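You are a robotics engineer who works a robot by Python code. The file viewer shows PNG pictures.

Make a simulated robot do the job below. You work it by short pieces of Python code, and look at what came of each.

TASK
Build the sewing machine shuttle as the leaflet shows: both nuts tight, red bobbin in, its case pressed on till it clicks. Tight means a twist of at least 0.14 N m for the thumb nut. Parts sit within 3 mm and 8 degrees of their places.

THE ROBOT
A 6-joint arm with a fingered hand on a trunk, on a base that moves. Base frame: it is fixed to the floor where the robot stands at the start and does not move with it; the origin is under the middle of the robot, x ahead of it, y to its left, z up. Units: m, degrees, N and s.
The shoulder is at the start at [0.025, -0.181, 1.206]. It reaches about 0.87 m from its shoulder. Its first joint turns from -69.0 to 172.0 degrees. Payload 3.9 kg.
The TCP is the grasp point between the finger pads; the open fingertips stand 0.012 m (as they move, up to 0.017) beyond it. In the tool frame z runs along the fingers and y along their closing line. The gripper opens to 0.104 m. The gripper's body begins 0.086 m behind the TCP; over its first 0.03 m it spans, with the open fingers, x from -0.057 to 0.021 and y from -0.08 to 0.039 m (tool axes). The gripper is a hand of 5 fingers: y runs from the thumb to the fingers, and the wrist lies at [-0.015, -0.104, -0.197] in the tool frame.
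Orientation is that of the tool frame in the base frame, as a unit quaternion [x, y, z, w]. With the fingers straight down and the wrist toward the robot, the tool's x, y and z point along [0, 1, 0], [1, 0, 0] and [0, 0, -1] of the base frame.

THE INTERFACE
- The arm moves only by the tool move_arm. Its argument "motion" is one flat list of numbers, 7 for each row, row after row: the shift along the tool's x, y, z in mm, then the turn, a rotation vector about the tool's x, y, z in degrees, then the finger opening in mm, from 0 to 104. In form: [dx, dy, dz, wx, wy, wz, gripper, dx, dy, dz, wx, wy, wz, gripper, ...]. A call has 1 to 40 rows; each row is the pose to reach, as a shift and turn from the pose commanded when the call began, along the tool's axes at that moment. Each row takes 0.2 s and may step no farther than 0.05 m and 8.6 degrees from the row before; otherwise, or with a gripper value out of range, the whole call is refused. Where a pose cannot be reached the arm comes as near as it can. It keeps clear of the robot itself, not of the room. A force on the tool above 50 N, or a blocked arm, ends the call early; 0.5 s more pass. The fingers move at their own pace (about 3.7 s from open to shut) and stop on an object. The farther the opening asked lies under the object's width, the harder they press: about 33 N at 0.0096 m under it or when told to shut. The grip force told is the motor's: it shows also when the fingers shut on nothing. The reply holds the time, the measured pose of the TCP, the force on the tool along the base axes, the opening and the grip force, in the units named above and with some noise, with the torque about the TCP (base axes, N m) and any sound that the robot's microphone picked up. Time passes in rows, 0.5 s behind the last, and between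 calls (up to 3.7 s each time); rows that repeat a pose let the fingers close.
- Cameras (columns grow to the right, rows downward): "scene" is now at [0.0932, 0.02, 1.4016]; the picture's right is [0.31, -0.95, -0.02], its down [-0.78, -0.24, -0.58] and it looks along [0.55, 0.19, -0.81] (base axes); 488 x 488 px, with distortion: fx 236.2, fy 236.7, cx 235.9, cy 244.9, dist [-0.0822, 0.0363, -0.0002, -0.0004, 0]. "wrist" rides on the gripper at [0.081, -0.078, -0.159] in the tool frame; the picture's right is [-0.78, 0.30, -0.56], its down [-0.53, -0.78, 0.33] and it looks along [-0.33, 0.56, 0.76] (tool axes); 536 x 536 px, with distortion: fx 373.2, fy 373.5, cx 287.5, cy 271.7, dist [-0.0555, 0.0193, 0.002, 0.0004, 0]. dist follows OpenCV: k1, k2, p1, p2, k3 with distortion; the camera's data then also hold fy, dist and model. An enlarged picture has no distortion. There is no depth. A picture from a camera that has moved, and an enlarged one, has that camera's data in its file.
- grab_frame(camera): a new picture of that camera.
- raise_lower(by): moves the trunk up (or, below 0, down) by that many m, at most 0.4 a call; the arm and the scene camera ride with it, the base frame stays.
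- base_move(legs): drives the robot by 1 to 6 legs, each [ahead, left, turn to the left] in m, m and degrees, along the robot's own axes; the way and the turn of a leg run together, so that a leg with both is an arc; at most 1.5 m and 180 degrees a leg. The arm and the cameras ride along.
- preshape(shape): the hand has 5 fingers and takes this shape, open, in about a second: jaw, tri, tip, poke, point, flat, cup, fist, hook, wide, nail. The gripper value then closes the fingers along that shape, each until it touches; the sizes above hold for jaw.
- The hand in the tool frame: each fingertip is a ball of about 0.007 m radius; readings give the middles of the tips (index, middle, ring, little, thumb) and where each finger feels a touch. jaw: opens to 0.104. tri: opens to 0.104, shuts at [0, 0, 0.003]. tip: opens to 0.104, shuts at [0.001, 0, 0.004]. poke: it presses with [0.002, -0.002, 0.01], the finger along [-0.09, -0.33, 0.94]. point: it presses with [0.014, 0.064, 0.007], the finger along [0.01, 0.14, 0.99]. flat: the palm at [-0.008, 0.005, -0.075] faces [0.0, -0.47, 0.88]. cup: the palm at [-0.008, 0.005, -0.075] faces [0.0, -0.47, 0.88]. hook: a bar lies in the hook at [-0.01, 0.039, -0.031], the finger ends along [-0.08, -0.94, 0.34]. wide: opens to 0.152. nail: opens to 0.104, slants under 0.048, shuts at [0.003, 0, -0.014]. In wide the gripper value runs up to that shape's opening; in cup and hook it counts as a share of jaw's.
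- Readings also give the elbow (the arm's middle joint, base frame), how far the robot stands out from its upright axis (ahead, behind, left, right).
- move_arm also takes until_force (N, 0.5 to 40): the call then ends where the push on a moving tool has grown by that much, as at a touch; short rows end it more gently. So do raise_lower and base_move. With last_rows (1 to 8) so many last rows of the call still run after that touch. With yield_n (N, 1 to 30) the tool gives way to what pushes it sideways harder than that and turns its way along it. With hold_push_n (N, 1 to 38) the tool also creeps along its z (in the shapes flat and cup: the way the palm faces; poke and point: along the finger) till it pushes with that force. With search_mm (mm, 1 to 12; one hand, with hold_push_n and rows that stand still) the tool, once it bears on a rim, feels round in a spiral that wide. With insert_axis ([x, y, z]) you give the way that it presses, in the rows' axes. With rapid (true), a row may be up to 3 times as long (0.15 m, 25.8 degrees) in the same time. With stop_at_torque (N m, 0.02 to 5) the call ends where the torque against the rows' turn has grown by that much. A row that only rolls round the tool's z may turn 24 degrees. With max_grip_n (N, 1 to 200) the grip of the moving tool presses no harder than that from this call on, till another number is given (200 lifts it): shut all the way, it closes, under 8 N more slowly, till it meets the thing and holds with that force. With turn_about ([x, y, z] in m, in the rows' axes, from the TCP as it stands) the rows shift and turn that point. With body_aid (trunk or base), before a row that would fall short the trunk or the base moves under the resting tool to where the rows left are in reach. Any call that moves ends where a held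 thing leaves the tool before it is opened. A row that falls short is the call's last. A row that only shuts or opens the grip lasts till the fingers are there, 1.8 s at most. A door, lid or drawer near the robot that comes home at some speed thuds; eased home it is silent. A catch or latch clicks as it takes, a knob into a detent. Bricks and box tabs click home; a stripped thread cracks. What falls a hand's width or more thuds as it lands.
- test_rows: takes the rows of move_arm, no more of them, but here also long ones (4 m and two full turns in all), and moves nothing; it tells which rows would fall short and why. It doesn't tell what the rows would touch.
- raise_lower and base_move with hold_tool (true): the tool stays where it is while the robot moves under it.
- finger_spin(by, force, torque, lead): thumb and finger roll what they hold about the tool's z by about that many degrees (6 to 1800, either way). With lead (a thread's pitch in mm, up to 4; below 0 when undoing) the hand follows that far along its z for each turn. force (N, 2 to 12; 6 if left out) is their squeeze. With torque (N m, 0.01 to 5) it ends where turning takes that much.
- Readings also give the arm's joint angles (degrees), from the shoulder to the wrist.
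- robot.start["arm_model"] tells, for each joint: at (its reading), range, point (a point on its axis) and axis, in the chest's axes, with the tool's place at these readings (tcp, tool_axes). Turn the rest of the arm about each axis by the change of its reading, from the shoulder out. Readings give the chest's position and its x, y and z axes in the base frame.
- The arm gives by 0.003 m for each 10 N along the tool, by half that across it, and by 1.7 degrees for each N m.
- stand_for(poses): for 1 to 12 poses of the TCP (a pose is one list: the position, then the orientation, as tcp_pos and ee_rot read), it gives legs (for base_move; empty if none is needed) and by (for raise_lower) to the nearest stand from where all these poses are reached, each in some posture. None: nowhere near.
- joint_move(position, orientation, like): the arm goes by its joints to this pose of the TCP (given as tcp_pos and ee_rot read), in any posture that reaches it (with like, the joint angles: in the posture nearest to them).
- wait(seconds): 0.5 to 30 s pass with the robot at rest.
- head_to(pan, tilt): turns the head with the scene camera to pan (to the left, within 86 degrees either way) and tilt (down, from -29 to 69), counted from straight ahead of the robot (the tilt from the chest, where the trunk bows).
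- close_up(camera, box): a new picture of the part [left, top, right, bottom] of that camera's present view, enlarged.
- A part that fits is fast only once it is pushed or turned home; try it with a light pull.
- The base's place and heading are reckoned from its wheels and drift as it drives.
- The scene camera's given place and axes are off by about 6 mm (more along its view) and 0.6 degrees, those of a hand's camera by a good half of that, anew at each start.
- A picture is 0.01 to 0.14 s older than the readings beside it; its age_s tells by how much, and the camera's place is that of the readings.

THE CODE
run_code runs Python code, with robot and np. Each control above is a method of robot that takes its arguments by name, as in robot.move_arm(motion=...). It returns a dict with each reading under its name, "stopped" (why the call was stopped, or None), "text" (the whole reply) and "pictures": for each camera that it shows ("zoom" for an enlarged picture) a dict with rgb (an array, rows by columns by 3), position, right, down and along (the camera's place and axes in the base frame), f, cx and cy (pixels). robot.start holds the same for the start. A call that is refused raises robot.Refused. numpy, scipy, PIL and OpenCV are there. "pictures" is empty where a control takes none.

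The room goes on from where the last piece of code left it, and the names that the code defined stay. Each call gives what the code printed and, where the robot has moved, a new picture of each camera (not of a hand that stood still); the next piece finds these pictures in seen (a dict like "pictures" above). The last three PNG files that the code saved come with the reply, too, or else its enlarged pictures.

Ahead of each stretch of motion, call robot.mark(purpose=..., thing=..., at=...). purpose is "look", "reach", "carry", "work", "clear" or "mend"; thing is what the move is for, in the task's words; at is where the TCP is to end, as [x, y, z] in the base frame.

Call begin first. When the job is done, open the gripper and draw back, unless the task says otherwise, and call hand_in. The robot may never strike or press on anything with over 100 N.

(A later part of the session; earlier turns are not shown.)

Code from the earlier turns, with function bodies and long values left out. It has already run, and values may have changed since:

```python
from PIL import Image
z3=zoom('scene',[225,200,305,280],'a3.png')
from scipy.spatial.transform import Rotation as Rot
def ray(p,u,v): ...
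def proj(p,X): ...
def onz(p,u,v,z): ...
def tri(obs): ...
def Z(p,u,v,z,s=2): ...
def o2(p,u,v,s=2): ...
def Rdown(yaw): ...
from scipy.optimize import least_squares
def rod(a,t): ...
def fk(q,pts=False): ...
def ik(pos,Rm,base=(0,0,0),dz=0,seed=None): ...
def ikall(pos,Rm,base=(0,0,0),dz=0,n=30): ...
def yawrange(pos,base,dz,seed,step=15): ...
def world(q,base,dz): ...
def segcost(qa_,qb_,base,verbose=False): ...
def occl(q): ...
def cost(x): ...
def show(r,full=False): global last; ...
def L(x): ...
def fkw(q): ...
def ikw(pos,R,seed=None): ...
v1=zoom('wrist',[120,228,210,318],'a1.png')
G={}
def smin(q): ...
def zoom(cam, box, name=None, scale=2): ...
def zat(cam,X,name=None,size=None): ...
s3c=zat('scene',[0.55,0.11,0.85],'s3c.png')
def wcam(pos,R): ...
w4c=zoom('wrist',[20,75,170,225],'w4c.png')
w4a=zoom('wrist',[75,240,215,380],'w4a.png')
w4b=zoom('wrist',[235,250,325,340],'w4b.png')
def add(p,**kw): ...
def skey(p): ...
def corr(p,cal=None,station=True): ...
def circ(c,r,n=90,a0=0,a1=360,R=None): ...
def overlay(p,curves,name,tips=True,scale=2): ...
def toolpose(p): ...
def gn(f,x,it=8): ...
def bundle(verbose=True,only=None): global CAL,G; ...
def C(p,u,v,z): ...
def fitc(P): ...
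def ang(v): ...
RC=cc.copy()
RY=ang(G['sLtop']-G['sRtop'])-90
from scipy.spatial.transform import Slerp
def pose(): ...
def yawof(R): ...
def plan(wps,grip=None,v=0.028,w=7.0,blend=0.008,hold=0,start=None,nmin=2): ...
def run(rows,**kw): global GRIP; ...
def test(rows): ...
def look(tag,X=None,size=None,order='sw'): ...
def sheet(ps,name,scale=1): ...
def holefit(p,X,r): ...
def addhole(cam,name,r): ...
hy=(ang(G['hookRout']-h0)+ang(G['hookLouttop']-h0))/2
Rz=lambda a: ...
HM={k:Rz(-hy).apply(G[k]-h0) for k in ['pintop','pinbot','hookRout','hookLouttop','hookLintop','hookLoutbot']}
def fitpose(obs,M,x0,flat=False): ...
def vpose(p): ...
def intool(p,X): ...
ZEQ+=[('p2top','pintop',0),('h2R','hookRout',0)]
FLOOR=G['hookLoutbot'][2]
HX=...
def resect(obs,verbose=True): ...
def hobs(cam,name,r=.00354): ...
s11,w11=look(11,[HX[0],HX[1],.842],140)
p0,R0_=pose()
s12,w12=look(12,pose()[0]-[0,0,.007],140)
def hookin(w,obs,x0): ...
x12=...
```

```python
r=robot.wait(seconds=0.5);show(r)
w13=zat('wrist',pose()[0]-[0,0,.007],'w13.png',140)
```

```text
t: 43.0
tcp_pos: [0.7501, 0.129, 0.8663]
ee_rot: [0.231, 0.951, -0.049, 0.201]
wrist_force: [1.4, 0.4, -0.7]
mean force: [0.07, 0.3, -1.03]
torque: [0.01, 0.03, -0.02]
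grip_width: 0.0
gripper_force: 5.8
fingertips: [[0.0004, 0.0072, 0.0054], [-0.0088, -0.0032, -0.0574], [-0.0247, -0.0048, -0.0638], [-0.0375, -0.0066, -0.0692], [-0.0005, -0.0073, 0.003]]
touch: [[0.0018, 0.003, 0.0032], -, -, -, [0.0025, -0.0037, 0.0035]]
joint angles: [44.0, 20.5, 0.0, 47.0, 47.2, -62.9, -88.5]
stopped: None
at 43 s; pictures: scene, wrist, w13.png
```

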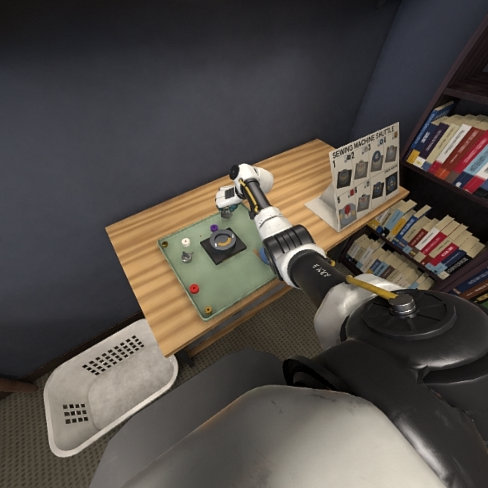

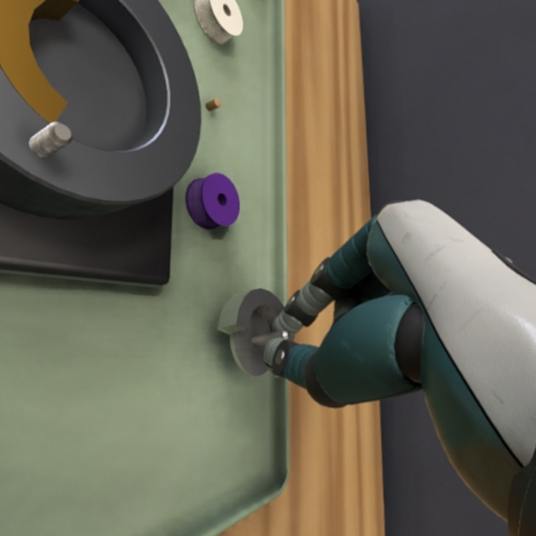

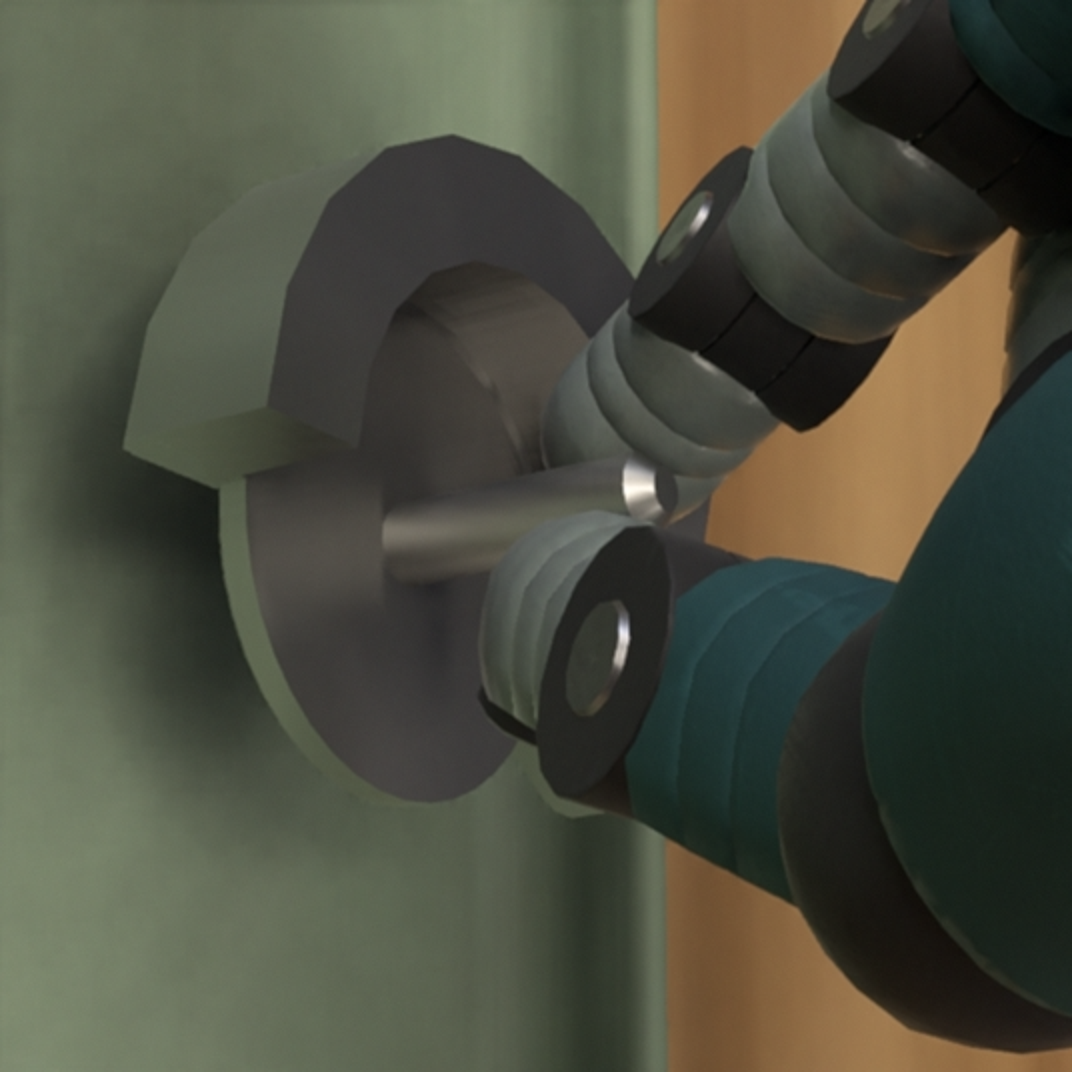

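```python
def race_update():
    global RC,RY
    zd=(G['drvLin'][2]+G['drvRin'][2])/2
    RC=fitc([C(w4a,u,v,zd) for u,v in [(431,418),(408,472),(404,530),(419,587),(452,638),(500,678),(557,701),(618,706),(678,694)]])[0];RC[2]=zd+.002
    RY=ang(G['sLtop']-G['sRtop'])-90;print('race',RC,RY)
race_update()
def xR(x): return Rot.from_rotvec([x[3],x[4],0],degrees=True)*Rz(x[5])
def held(w,x):
    o,R=vpose(w);return R.inv().apply(x[:3]-o),R.inv()*xR(x)
def toolfor(h,pos,Robj):
    R=Robj*h[1].inv();return np.array(pos)-R.apply(h[0]),R
h=held(w12,x12)
t,R=toolfor(h,RC+[0,0,.009],Rz(RY));print(t,yawof(R),R.as_matrix()[:,2],ikw(t,R))
p0,R0_=vpose(w12);sl=Slerp([0,1],Rot.concatenate([R0_,R]))
rows=plan([(p0+[-.005,.003,.04],sl(.2)),(t+[.03,-.015,.018],sl(.9)),(t,R)],v=.018,w=6.5,blend=.01,start=(p0,R0_));print(len(rows))
if 'every row' in test(rows):
    r=run(rows)
    s14,w14=look(14,RC+[0,0,.008],230)
```

```text
race [0.6314 0.2086 0.8699] 4.896403828839809
[0.6309 0.2068 0.9008] 3.902377904278013 [ 0.1944 -0.3525 -0.9154] (array([ 10.4904,  -1.1299,   0.    ,  96.6745, -20.7855, -58.7078,  -3.0131]), np.float64(9.305818709268791e-12))
13
every row is in reach
fingertips at the last pose, as now bent (base frame): [[0.639, 0.207, 0.899], [0.617, 0.219, 0.958], [0.613, 0.207, 0.969], [0.611, 0.197, 0.978], [0.624, 0.206, 0.899]]
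t: 46.5
tcp_pos: [0.6314, 0.2074, 0.9026]
ee_rot: [0.68, 0.704, -0.062, 0.196]
wrist_force: [-0.1, -0.5, -0.5]
torque: [0.0, 0.02, 0.0]
grip_width: 0.0
gripper_force: 5.4
fingertips: [[0.0004, 0.0072, 0.0054], [-0.0088, -0.0032, -0.0574], [-0.0247, -0.0048, -0.0638], [-0.0375, -0.0066, -0.0692], [-0.0005, -0.0073, 0.003]]
touch: [[0.0021, 0.0036, 0.0024], -, -, -, [0.0017, -0.0032, 0.0025]]
joint angles: [10.4, -1.6, 0.0, 97.5, -21.2, -59.6, -3.6]
joints allow a turn about the tool's z of: [50.0, -130.0]
stopped: None
pose [0.6292 0.2066 0.9013] yaw 3.95 z [ 0.192  -0.3556 -0.9147]
at 47 s; pictures: scene, wrist, s14.png, w14.png
```

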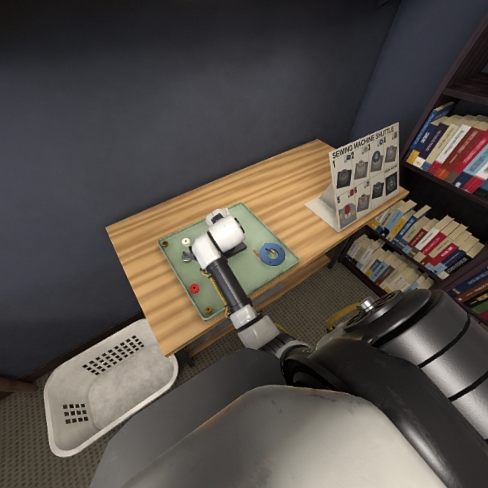

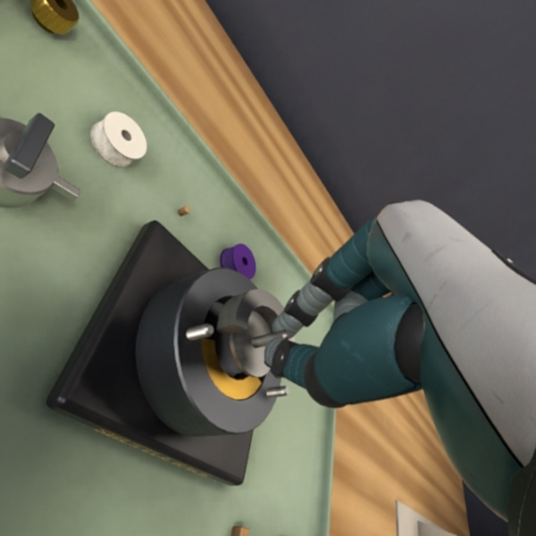

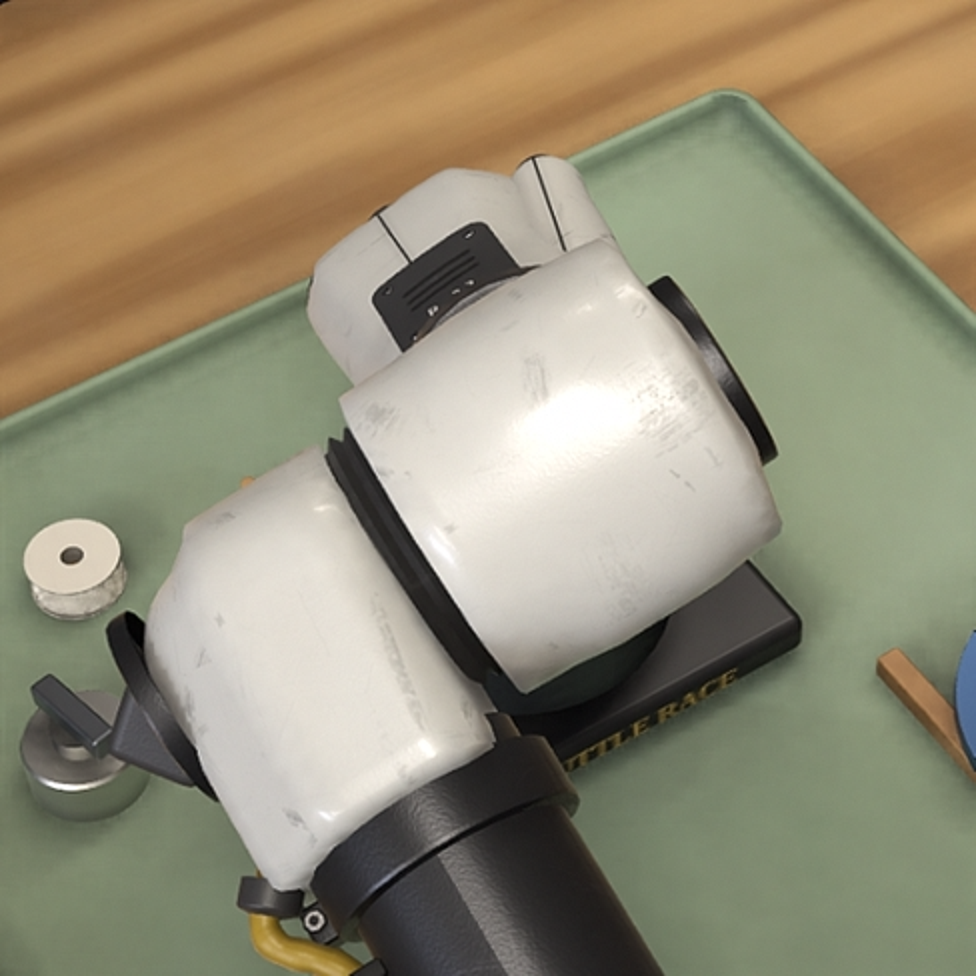

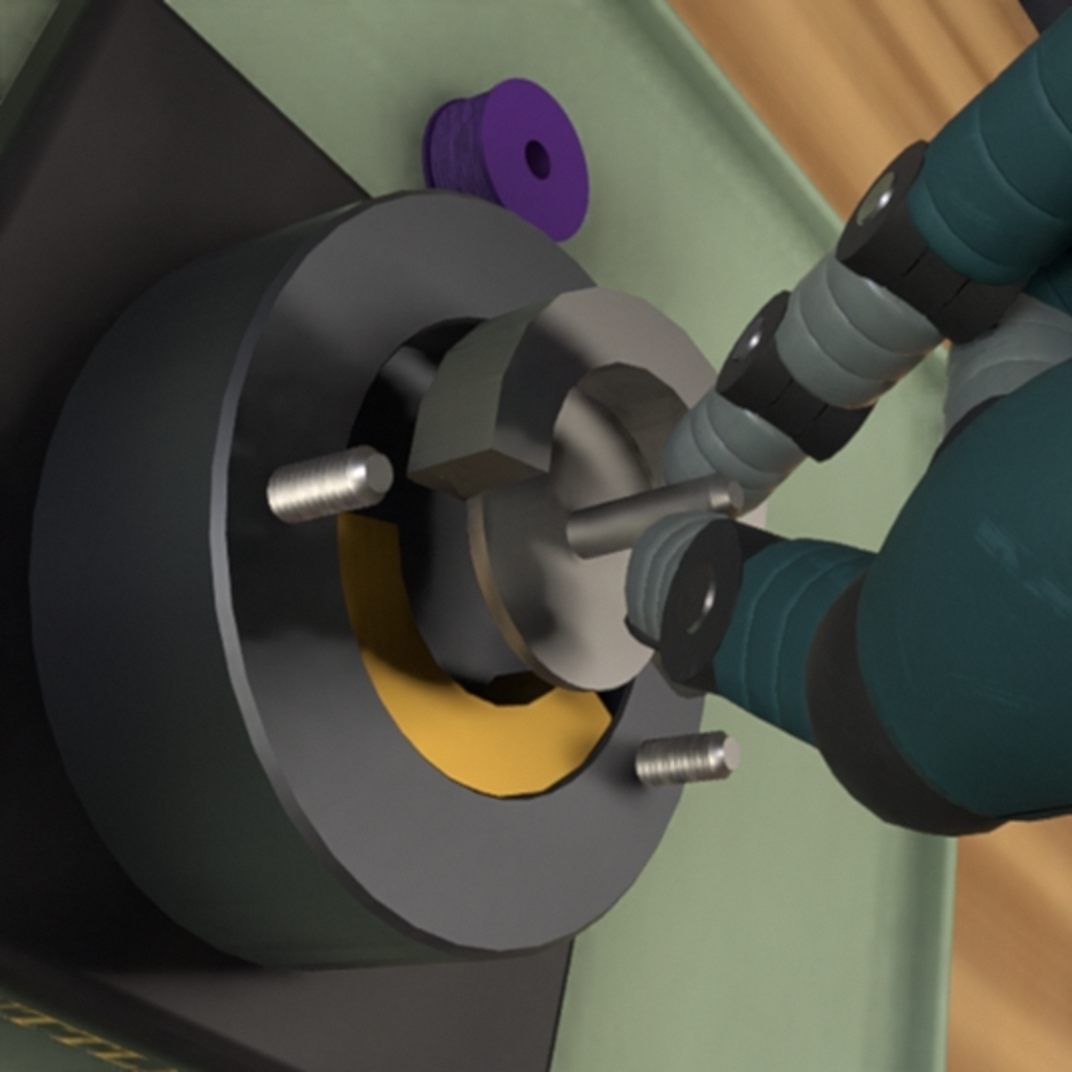

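```python
addhole('wrist','purple',.00354);addhole('wrist','white',.00354);addhole('wrist','nut2',.0035)
w14c=zoom('wrist',[0,105,110,215],'w14c.png')
w14a=zoom('wrist',[180,280,300,400],'w14a.png')
w14b=zoom('wrist',[210,315,300,405],'w14b.png')
```

```text
purple [-0.47 -1.55  0.  ] 3.55 0.024 True
white [-0.64 -1.02  0.  ] 3.55 0.023 True
nut2 [-0.92 -0.79  0.  ] 3.36 0.033 True
at 47 s; pictures: w14c.png, w14a.png, w14b.png
```

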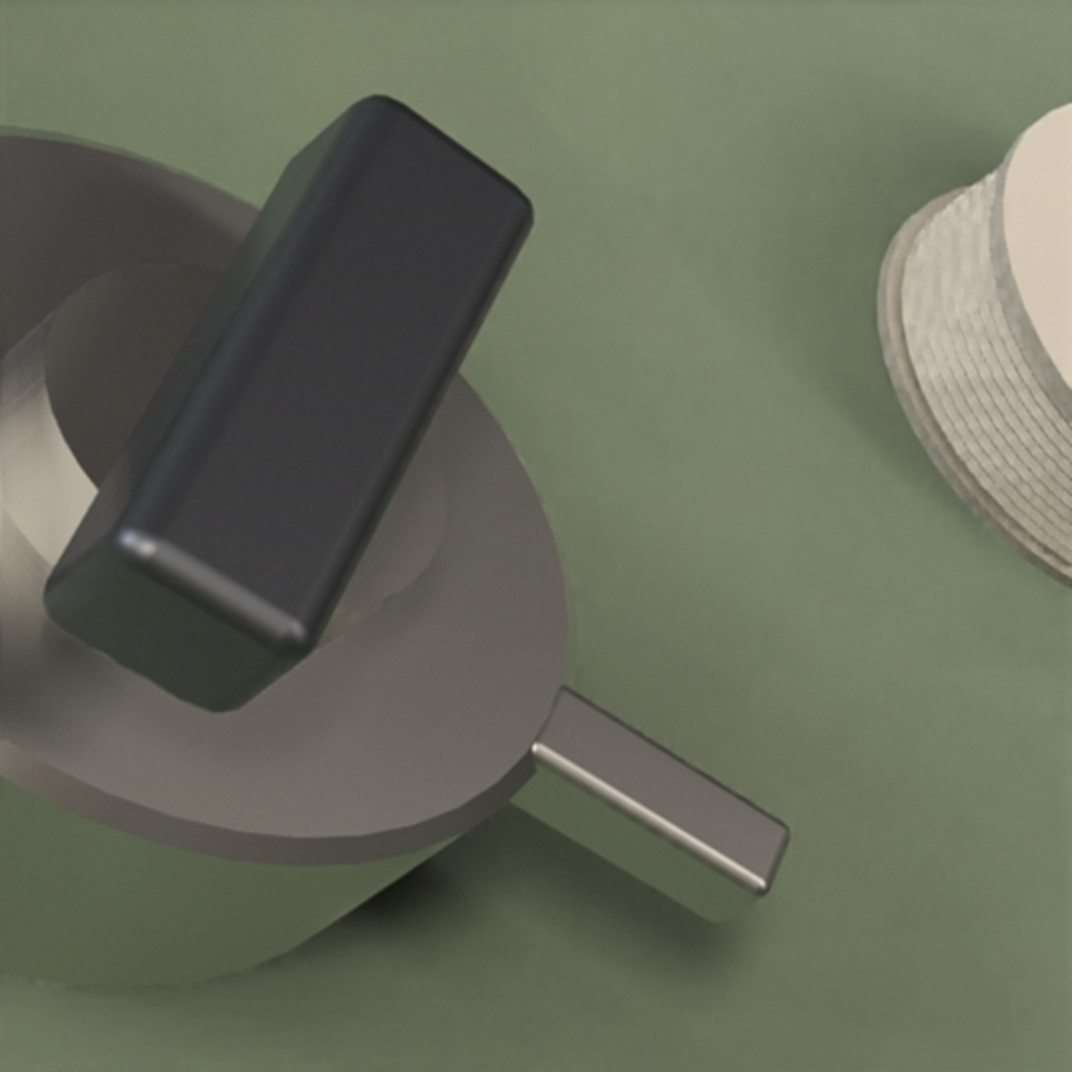

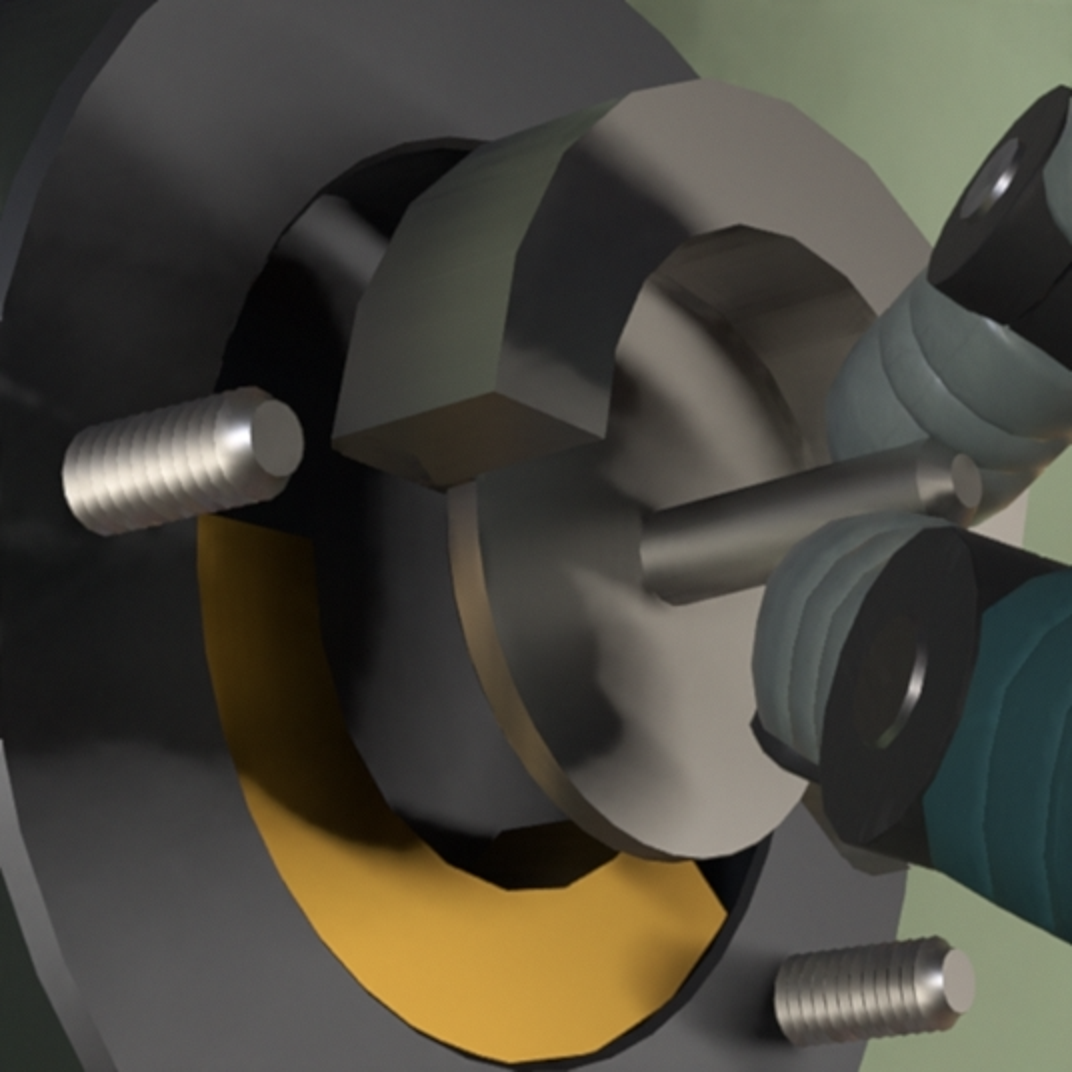

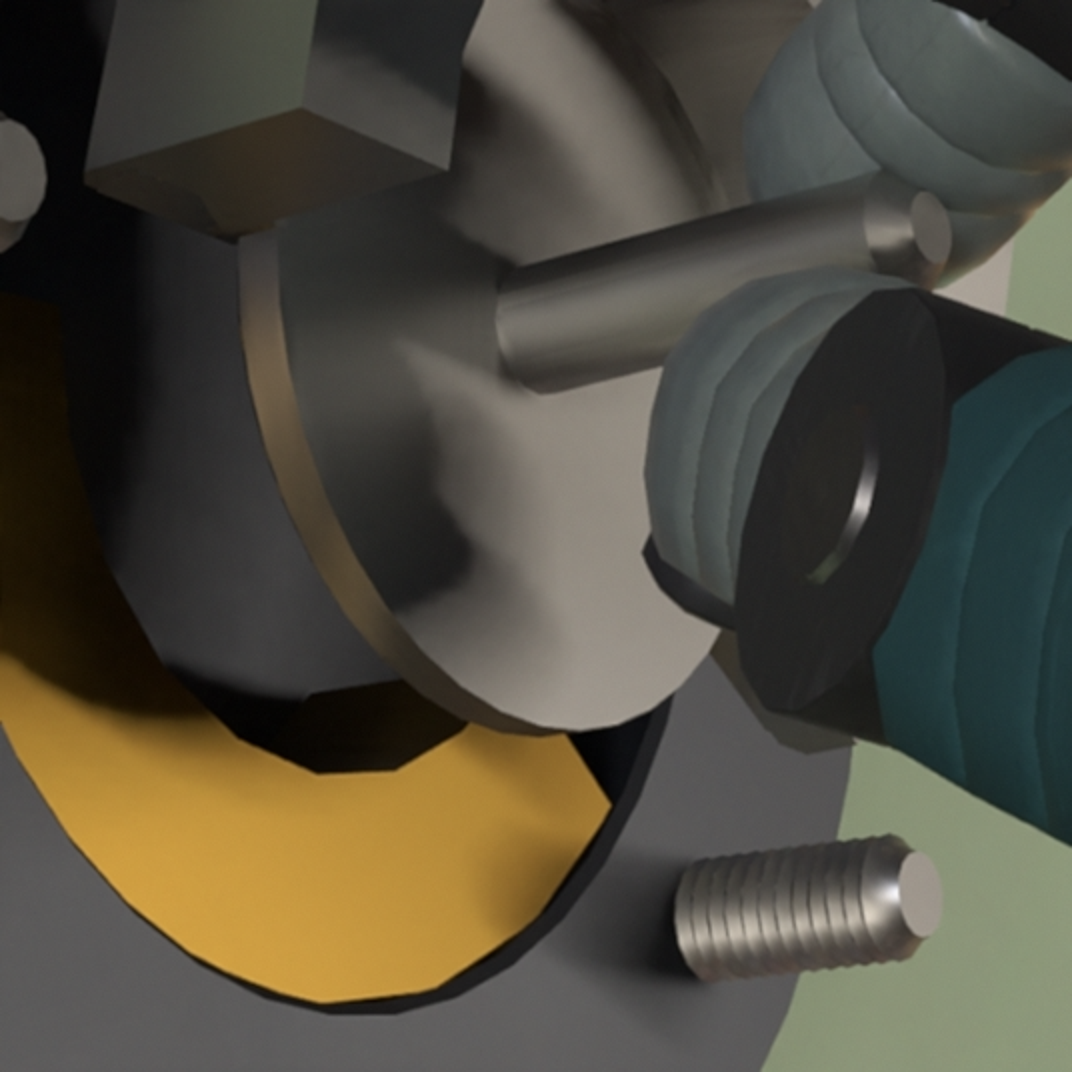

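```python
add(w14a,sLtop=(277,438),sRtop=(958,983),drvLin=(313,538),drvRout=(727,913))
add(w4a,drvRout=(715,787))
add(w14c,horn1=(764,887),horn2=(788,830),horn3=(536,747));add(w4c,horn1=(471,862),horn2=(494,843),horn3=(380,790))
ZEQ+=[('drvRout','drvRin',0),('horn1','horn2',0),('horn1','horn3',0)]
bundle(only=['sLtop','sRtop','drvLin','drvRout','horn1','horn2','horn3','nut2']);race_update()
h0=G['pinbot'].copy();zt=G['hookLouttop'][2]
vs=[C(w4b,u,v,zt) for u,v in [(244,795),(252,693),(289,606),(350,540),(425,506),(508,499),(593,524),(672,574),(738,645),(783,733)]]
print(fitc(vs),h0,[round(ang(v-h0)-hy,1) for v in vs])
for i in range(10):
    a=np.radians(106.5-17.75*i);HM[f'v{i}']=np.array([.0281*np.cos(a),.0281*np.sin(a),.0126])
HM['Rb']=np.array([HM['hookRout'][0],HM['hookRout'][1],0])
x14=hookin(w14a,[('hookLouttop',497,392),('hookLintop',606,438),('hookLoutbot',333,442),('pintop',965,482),('pinbot',666,557),('v1',517,255),('v3',629,92),('v4',705,78),('v5',788,101),('v6',864,160),('Rb',873,875),('hookRout',910,869)],np.r_[RC+[0,0,.009],0,0,5])
print((x14[:3]-RC)*1000,x14[5]-RY)
def hookcurves(x):
    R=xR(x);return [circ(x[:3],.0281,13,-106.5,106.5,R),circ(x[:3]+R.apply([0,0,.0126]),.0281,10,-53.25,106.5,R),circ(x[:3]+R.apply([0,0,.002]),.0185,40,106,254,R)]
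overlay(w14a,hookcurves(x14)+[circ(RC,.0293)],'a1.png')
```

```text
cost 116.85356874028759 203
scene [-0.0336  1.5145  6.2913] [ 0.509  -0.5089  0.0124]
wrist [-2.5814  1.0637 -3.1076] [0.1857 0.1979 0.2426]
odo [-0.0025  0.0047 -0.003 ] max station 1.2
sLtop [0.6156 0.2419 0.8823] [0.5 0.4 0.5]
sRtop [0.6215 0.1731 0.8823] [0.5 0.4 0.5]
nut2 [0.7366 0.3906 0.8425] [0.7 0.5 0.6]
drvLin [0.6232 0.2256 0.8682] [0.5 0.4 0.5]
drvRout [0.6237 0.1812 0.8683] [0.5 0.4 0.6]
horn1 [0.649  0.316  0.8434] [0.5 0.4 0.6]
horn2 [0.6528 0.3171 0.8435] [0.6 0.4 0.6]
horn3 [0.6455 0.3273 0.8435] [0.6 0.4 0.6]
big [('sRtop', ('wrist', 7.5), array([-0.2,  3.1]))]
tips [ 0.3 -1.2 -0.4  0.7  0.3  1.2 -0.3  0.1  0.3  2.2  0.9 -0.7 -0.4 -0.4  0.1 -1.7]
race [0.6311 0.2086 0.8703] 4.919326126879653
(array([0.7375, 0.1326, 0.8398]), np.float64(0.028056934219422767), np.float64(0.0871466116882452)) [0.7379 0.1327 0.8293] [np.float64(106.6), np.float64(89.1), np.float64(71.6), np.float64(53.6), np.float64(36.1), np.float64(18.3), np.float64(0.3), np.float64(-18.0), np.float64(-35.9), np.float64(-53.6)]
fit [ 0.6317  0.2076  0.8775 -2.3263  2.3113  3.6058] res [ 0.9 -0.2 -0.2 -1.  -1.   2.9 -2.6 -1.1  1.   0.8  0.5 -0.5  0.4 -0.1  1.  -1.1 -0.1 -0.1  0.8  0.3 -1.7  0.8  1.  -0.8]
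top [ 0.9516  2.332  -0.5752] grip [2.7276 1.1094 4.4846]
[ 0.5912 -1.0121  7.1871] -1.313521572070984
at 47 s; pictures: a1.png
```

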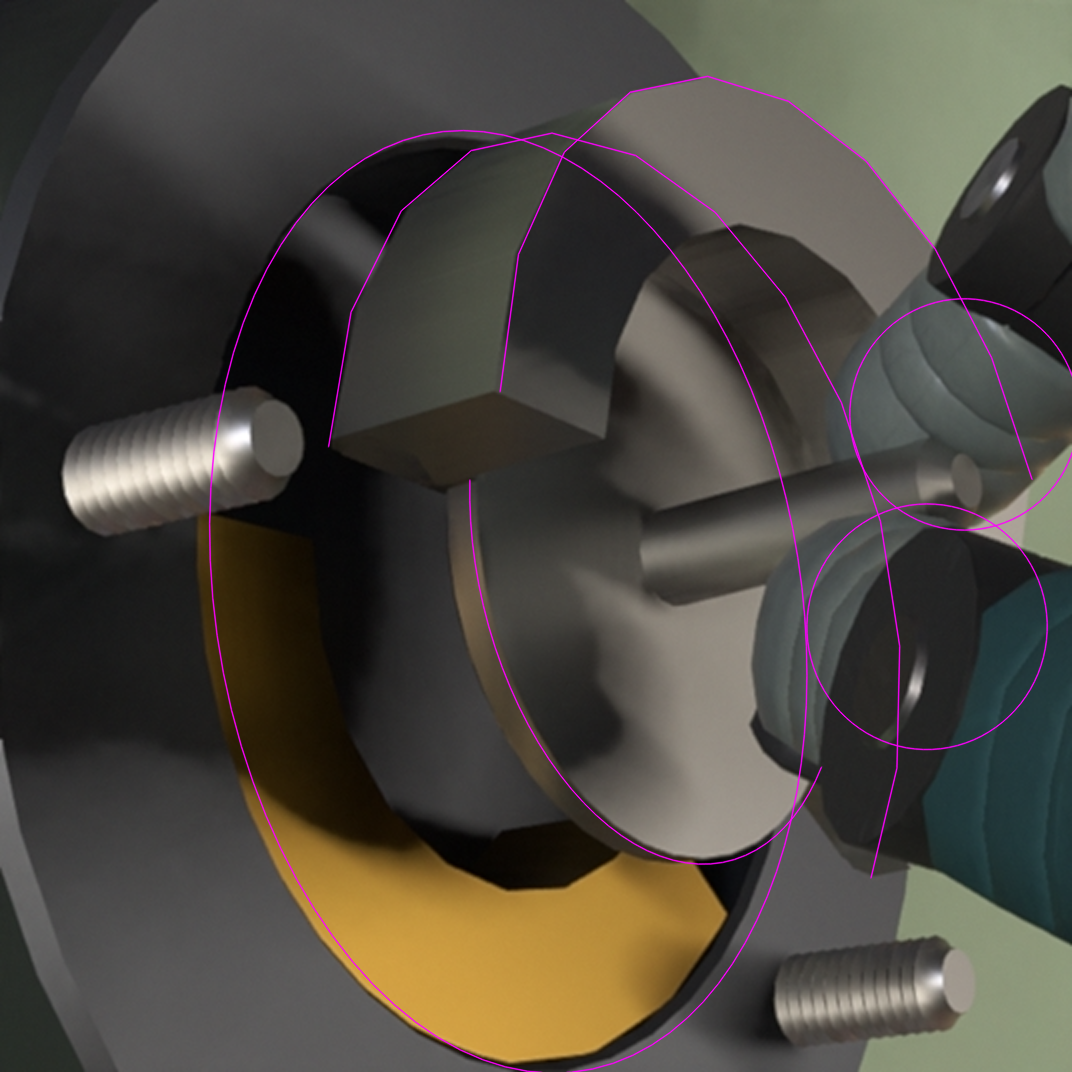

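```python
_ov=overlay
def overlay(p,curves,name,tips=False,scale=2):
    q=dict(p)
    if tips and p['cam']=='wrist':
        o,R=vpose(p);q['tcp']=o;q['rot']=R.as_quat()
    _ov(q,curves,name,tips,scale)
x=x14.copy();d=x[:3]-corr(w14a)['position'];d/=np.linalg.norm(d);x[:3]-=.001*d
h=held(w14a,x)
t,R=toolfor(h,RC+[0,0,-.003],Rz(RY))
p0,R0_=vpose(w14a)
rows=plan([(t+[0,0,.007],R),(t,R)],v=.003,w=2,blend=.001,start=(p0,R0_));print(rows[-1],len(rows))
r=run(rows,until_force=3)
w15=zoom('wrist',[200,280,320,400],'w15.png')
```

```text
[ 3.4179 -2.9095  9.967  -2.6001  2.3904  0.0629  0.    ] 7
t: 48.1
tcp_pos: [0.6312, 0.2073, 0.8931]
ee_rot: [0.678, 0.707, -0.031, 0.197]
wrist_force: [-0.1, -0.4, -0.8]
torque: [0.03, 0.02, 0.04]
grip_width: 0.0
gripper_force: 5.2
fingertips: [[0.0004, 0.0072, 0.0054], [-0.0088, -0.0032, -0.0574], [-0.0247, -0.0048, -0.0638], [-0.0375, -0.0066, -0.0692], [-0.0005, -0.0073, 0.003]]
touch: [[0.0024, 0.0025, 0.0026], -, -, -, [0.002, -0.0033, 0.0033]]
joint angles: [8.3, 0.1, 0.0, 97.8, -17.7, -55.2, -2.1]
joints allow a turn about the tool's z of: [60.0, -170.0]
stopped: None
pose [0.6306 0.2058 0.8905] yaw 4.74 z [ 0.2394 -0.3114 -0.9196]
at 48 s; pictures: scene, wrist, w15.png
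```

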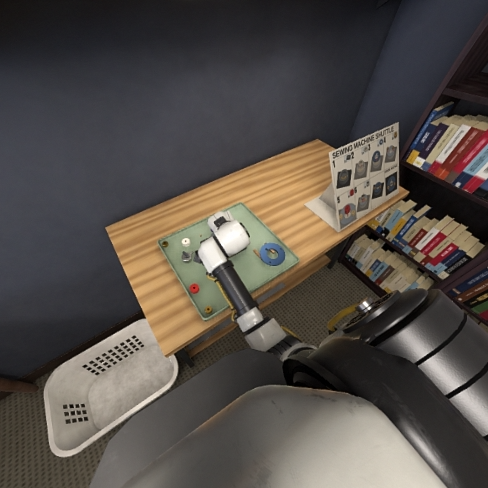

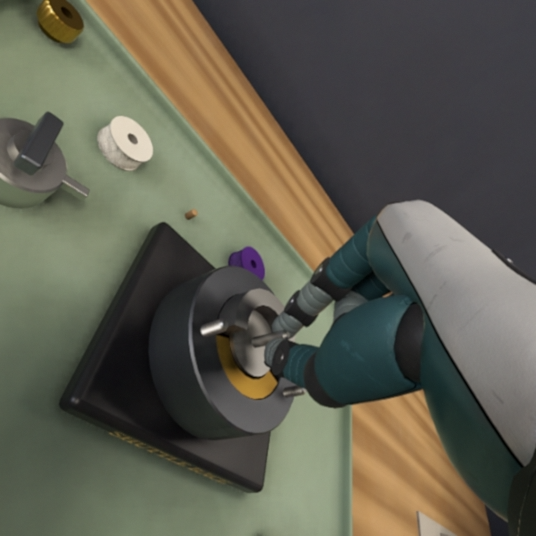

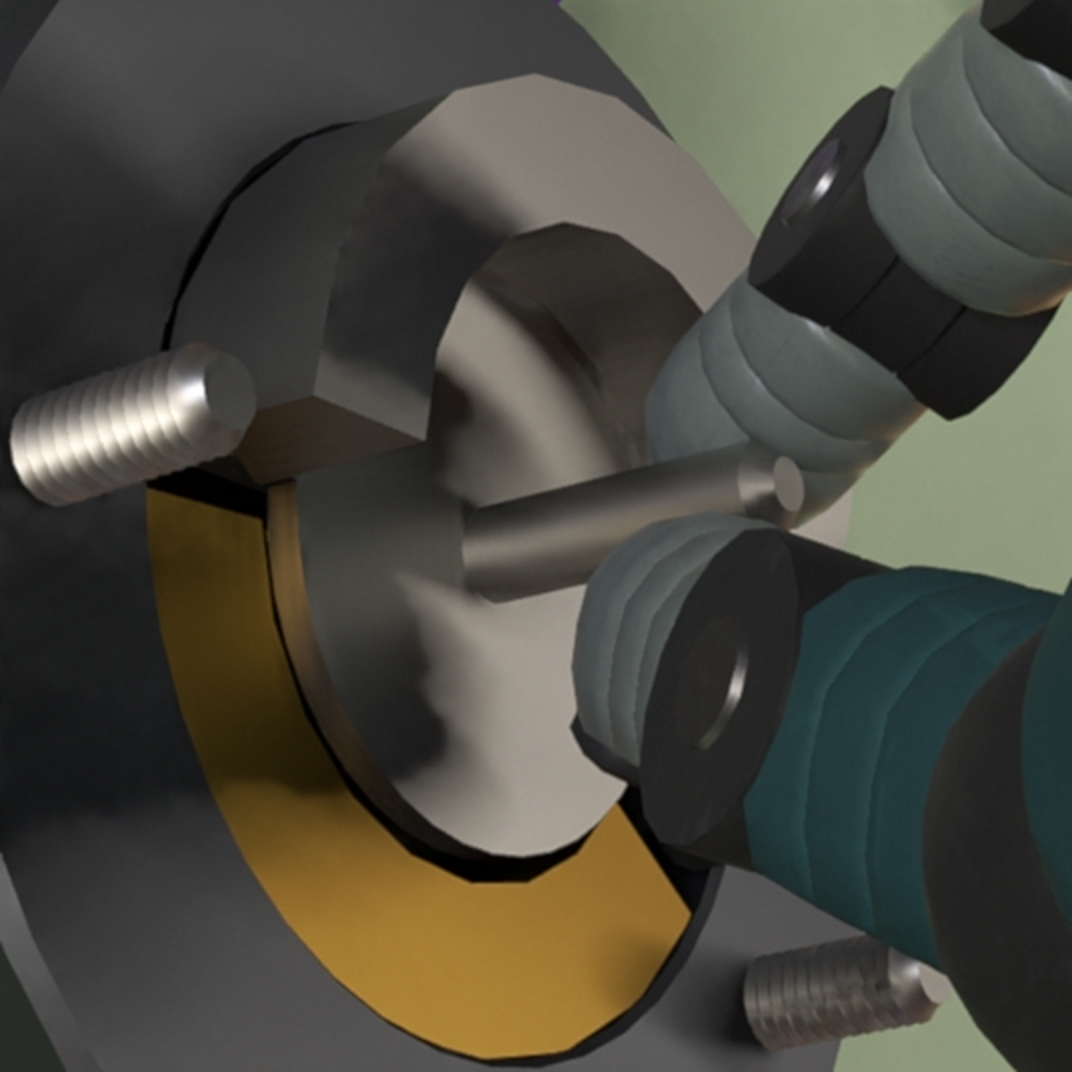

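```python
p0,R0_=pose()
r=run(plan([(p0+[0,0,-.0135],None)],v=.0025,start=(p0,R0_)),until_force=3)
w16=zoom('wrist',[215,280,335,400],'w16.png')
```

```text
t: 49.5
tcp_pos: [0.6309, 0.2079, 0.8882]
ee_rot: [0.678, 0.707, -0.031, 0.197]
wrist_force: [0.6, 0.8, -1.1]
torque: [-0.01, 0.02, -0.02]
grip_width: 0.0004
gripper_force: 5.4
fingertips: [[0.0013, 0.0067, 0.0043], [-0.0088, -0.0032, -0.0574], [-0.0247, -0.0048, -0.0638], [-0.0375, -0.0066, -0.0692], [-0.0005, -0.009, 0.0034]]
touch: [[0.0019, 0.0021, 0.0023], -, -, -, [0.0024, -0.0035, 0.0026]]
joint angles: [8.1, 0.0, 0.0, 97.2, -18.0, -54.6, -1.9]
joints allow a turn about the tool's z of: [60.0, -180.0]
stopped in row 5: the force on the tool changed by as much as was asked; the commanded pose now lies on the row's line, as far along as the tool got
stopped: stopped in row 5: the force on the tool changed by as much as was asked; the commanded pose now lies on the row's line, as far along as the tool got
pose [0.63   0.2077 0.8873] yaw 4.75 z [ 0.2396 -0.3104 -0.9199]
at 50 s; pictures: scene, wrist, w16.png
```

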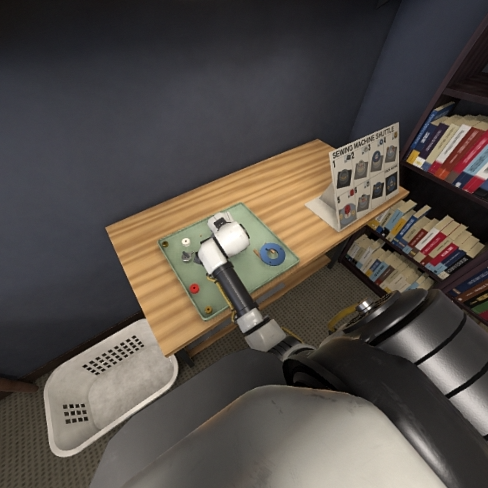

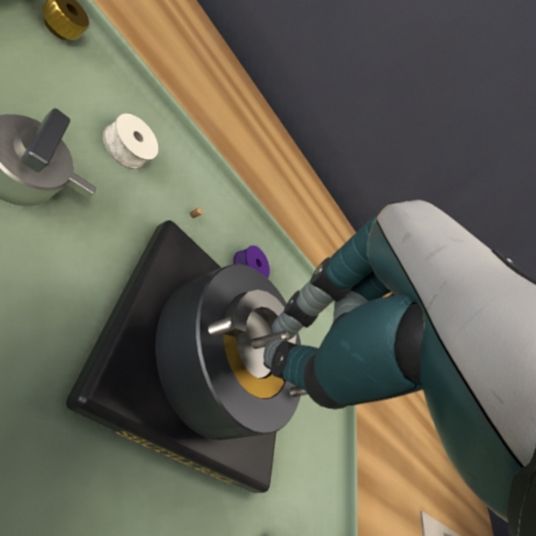

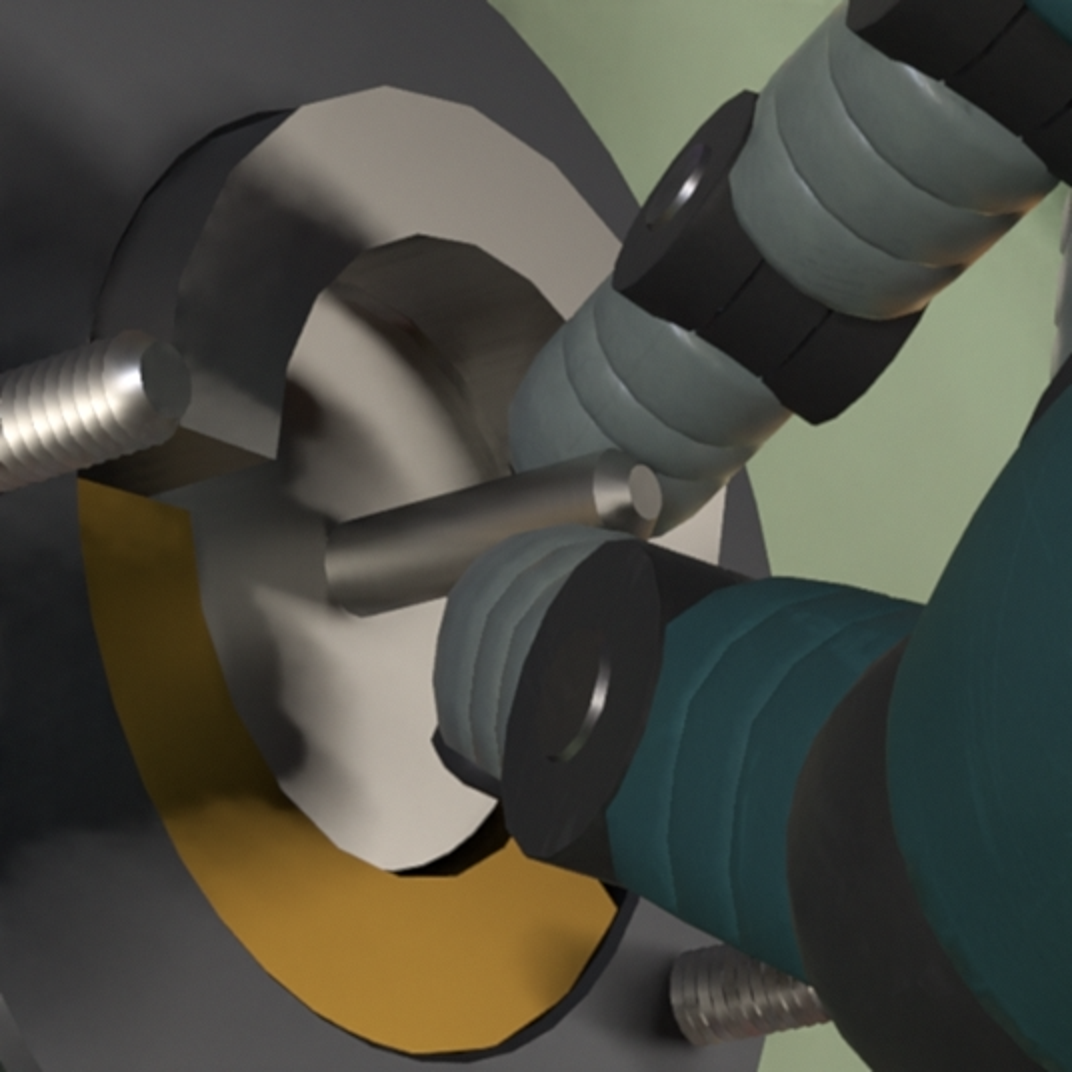

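```python
resect([(G[k],)+o2(w16,u,v) for k,u,v in [('sLtop',166,384),('drvLin',190,509),('drvRout',617,908)]]+hobs('wrist','white')+hobs('wrist','nut2',.00336))
x16=hookin(w16,[('hookLintop',277,460),('pintop',646,492),('pinbot',351,568),('v3',305,104),('v4',386,85),('v5',472,107),('v6',550,163)],np.r_[RC,0,0,5])
print((x16[:3]-RC)*1000,x16[5]-RY)
p0,R0_=pose()
r=run(plan([(p0+[-.0003,0,-.009],None)],v=.002,start=(p0,R0_)),until_force=4)
w17=zoom('wrist',[215,280,335,400],'w17.png')
```

```text
resect [-0.68 -0.2   0.61 -1.15  0.02  0.1 ] res [ 0.1 -1.6 -0.2  1.1 -0.1  0.5  0.1  0.1 -0.   0.1]
fit [ 0.6313  0.2092  0.8637 -0.9623 -1.3761  5.9277] res [ 1.5 -1.  -2.1  1.1  1.   1.4 -0.1  0.2 -0.2 -0.5 -0.9 -0.9  0.8 -0.3]
top [ 1.4231  0.9861 -1.3936] grip [ 3.0992 -0.1282  3.7249]
[ 0.2159  0.573  -6.5801] 1.0083638607408565
t: 51.1
tcp_pos: [0.6301, 0.2064, 0.8811]
ee_rot: [0.678, 0.707, -0.031, 0.197]
wrist_force: [0.0, -0.4, -0.5]
torque: [-0.01, 0.0, 0.01]
grip_width: 0.0004
gripper_force: 4.6
fingertips: [[0.0013, 0.0067, 0.0043], [-0.0088, -0.0032, -0.0574], [-0.0247, -0.0048, -0.0638], [-0.0375, -0.0066, -0.0692], [-0.0005, -0.009, 0.0034]]
touch: [[0.0019, 0.0018, 0.0034], -, -, -, [0.0015, -0.003, 0.0034]]
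joint angles: [7.9, 0.0, 0.0, 95.8, -18.3, -53.0, -1.2]
joints allow a turn about the tool's z of: [160.0, -180.0]
stopped: None
pose [0.6306 0.2058 0.8776] yaw 4.73 z [ 0.2405 -0.3109 -0.9195]
at 51 s; pictures: scene, wrist, w17.png
```

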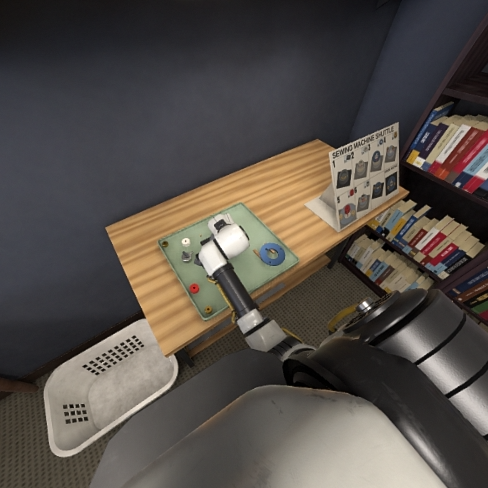

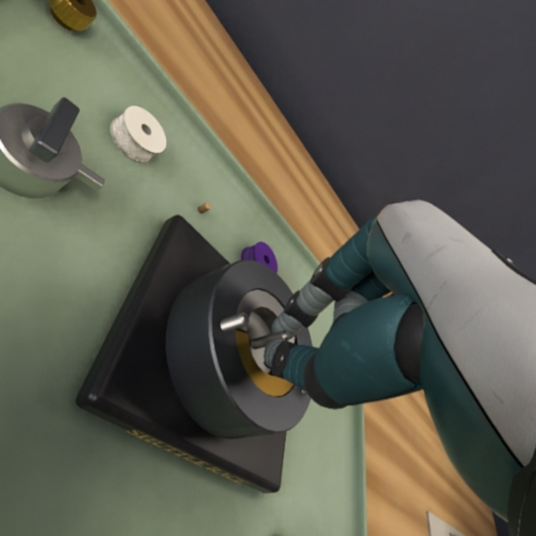

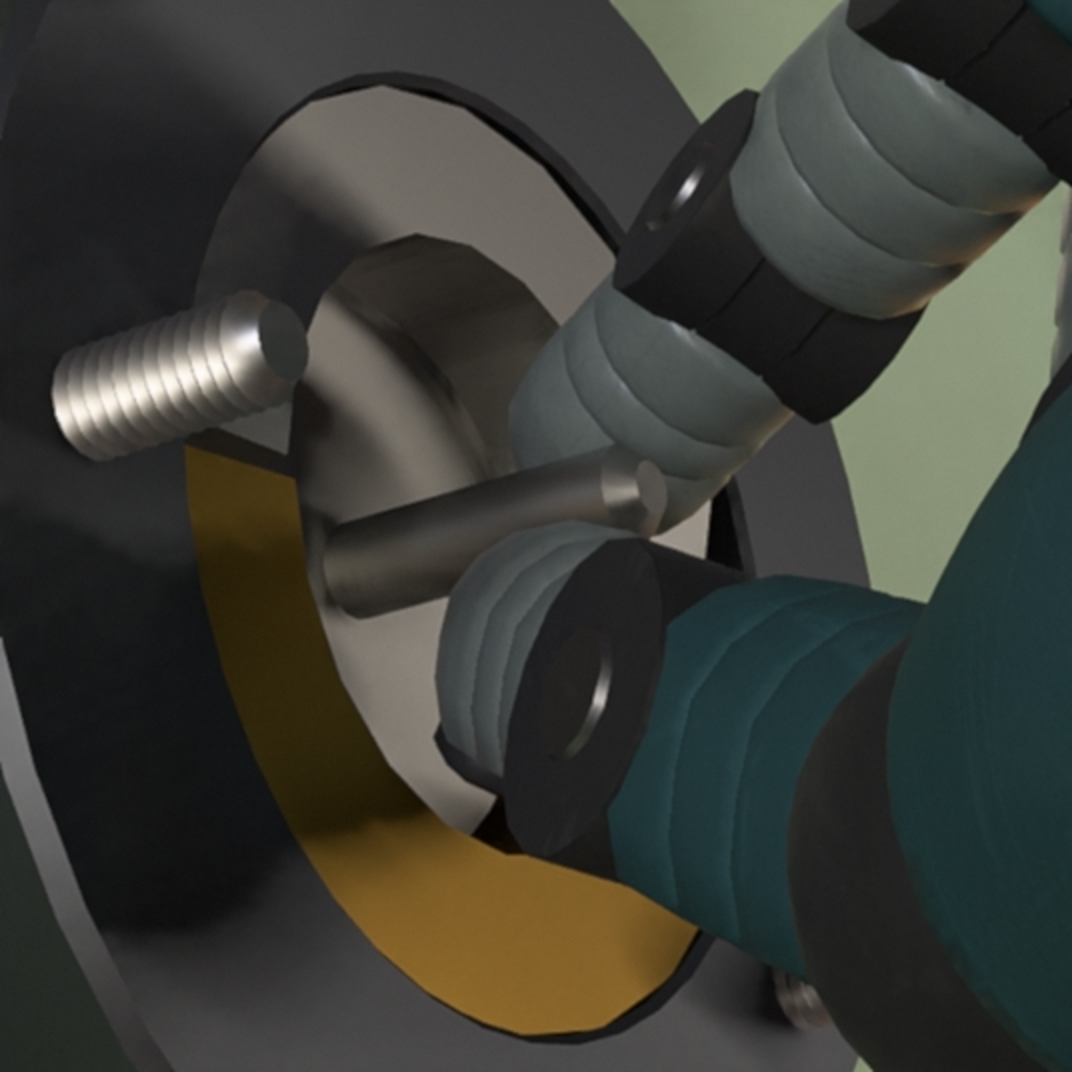

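```python
def T(*obs): 
    X,e=tri([o2(corr(p),u,v) for p,u,v in obs]);return X
stL=[T((z3,384,324),(s3c,444,537)),T((z3,411,326),(s3c,466,526))]
stR=[T((z3,579,354),(s3c,578,460)),T((z3,606,357),(s3c,598,451)),T((z3,547,508),(s3c,681,570)),T((z3,578,512),(s3c,701,560))]
print('stL',stL,'\nstR',stR)
print('stL near bottom',C(s3c,547,664,FLOOR))
zr=FLOOR+.010
rim=[C(z3,u,v,zr) for u,v in [(759,760),(790,520),(822,260),(853,20)]];rim2=[C(s3c,u,v,zr) for u,v in [(400,55),(600,255),(800,457),(950,610)]]
print(np.array(rim),np.array(rim2))
print('near rim',C(z3,690,806,zr),C(z3,300,730,zr))
# ring plane from holes, notch, outline
def ringfit(obs,holes,x0):
    def f(x):
        R=xR(x);n=R.apply([0,0,1]);r=[]
        for p,u,v,k in obs:
            o,d=ray(*o2(corr(p),u,v));X=o+d*((x[:3]-o)@n)/(d@n);r.append((np.linalg.norm(X-x[:3])-x[6+k])*p['f']/np.linalg.norm(X-o))
        for p,u,v,s in holes:
            r+=list(proj(corr(p),x[:3]+R.apply([-.0125,s*.0345,0]))-o2(p,u,v)[1:])
        return np.array(r)
    s=least_squares(f,x0,x_scale=[.001]*3+[1]*3+[.001]*2);print(s.x,np.abs(s.fun).max());return s.x
ro=[(z3,335,500,0),(z3,515,350,0),(z3,710,520,0),(z3,530,678,0),(z3,436,505,1),(z3,608,510,1),(z3,525,584,1),(s3c,524,575,0),(s3c,660,453,0),(s3c,831,605,0),(s3c,690,722,0),(s3c,607,580,1),(s3c,747,592,1),(s3c,682,647,1),(v1,685,170,0),(v1,96,650,0),(v1,590,78,0),(v1,180,744,0)]
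rh=[(z3,386,567,1),(z3,672,540,-1),(s3c,647,688,1),(s3c,776,533,-1),(v1,628,183,1),(v1,170,530,-1)]
RX=ringfit(ro,rh,np.array([.511,.078,.838,1,-8,23,.045,.021]))
print('stud rel',Rz(-RY).apply(G['sLtop']-RC),Rz(-RY).apply(G['sRtop']-RC),FLOOR)
overlay(v1,[circ(RX[:3],RX[6],R=xR(RX)),circ(RX[:3]-xR(RX).apply([0,0,.005]),RX[6],R=xR(RX))],'a1.png')
s17=zat('scene',RX[:3],'a2.png')
```

```text
stL [array([0.5614, 0.1258, 0.8331]), array([0.5608, 0.1187, 0.8351])] 
stR [array([0.5656, 0.0757, 0.8339]), array([0.5652, 0.0689, 0.8351]), array([0.5158, 0.0723, 0.8342]), array([0.5163, 0.0649, 0.8342])]
stL near bottom [0.5115 0.1212 0.8269]
[[0.4571 0.0099 0.8369]
 [0.5263 0.0155 0.8369]
 [0.6112 0.0227 0.8369]
 [0.701  0.0299 0.8369]] [[0.7417 0.0329 0.8369]
 [0.6311 0.0248 0.8369]
 [0.5323 0.0181 0.8369]
 [0.465  0.0139 0.8369]]
near rim [0.4406 0.0224 0.8369] [0.4345 0.1119 0.8369]
[ 0.5106  0.0778  0.8378  2.3755 -7.8182 22.8174  0.0452  0.0207] 1.0759463671650167
stud rel [-0.0126  0.0346  0.012 ] [-0.0126 -0.0345  0.012 ] 0.8269320504973964
at 51 s; pictures: a1.png, a2.png
```

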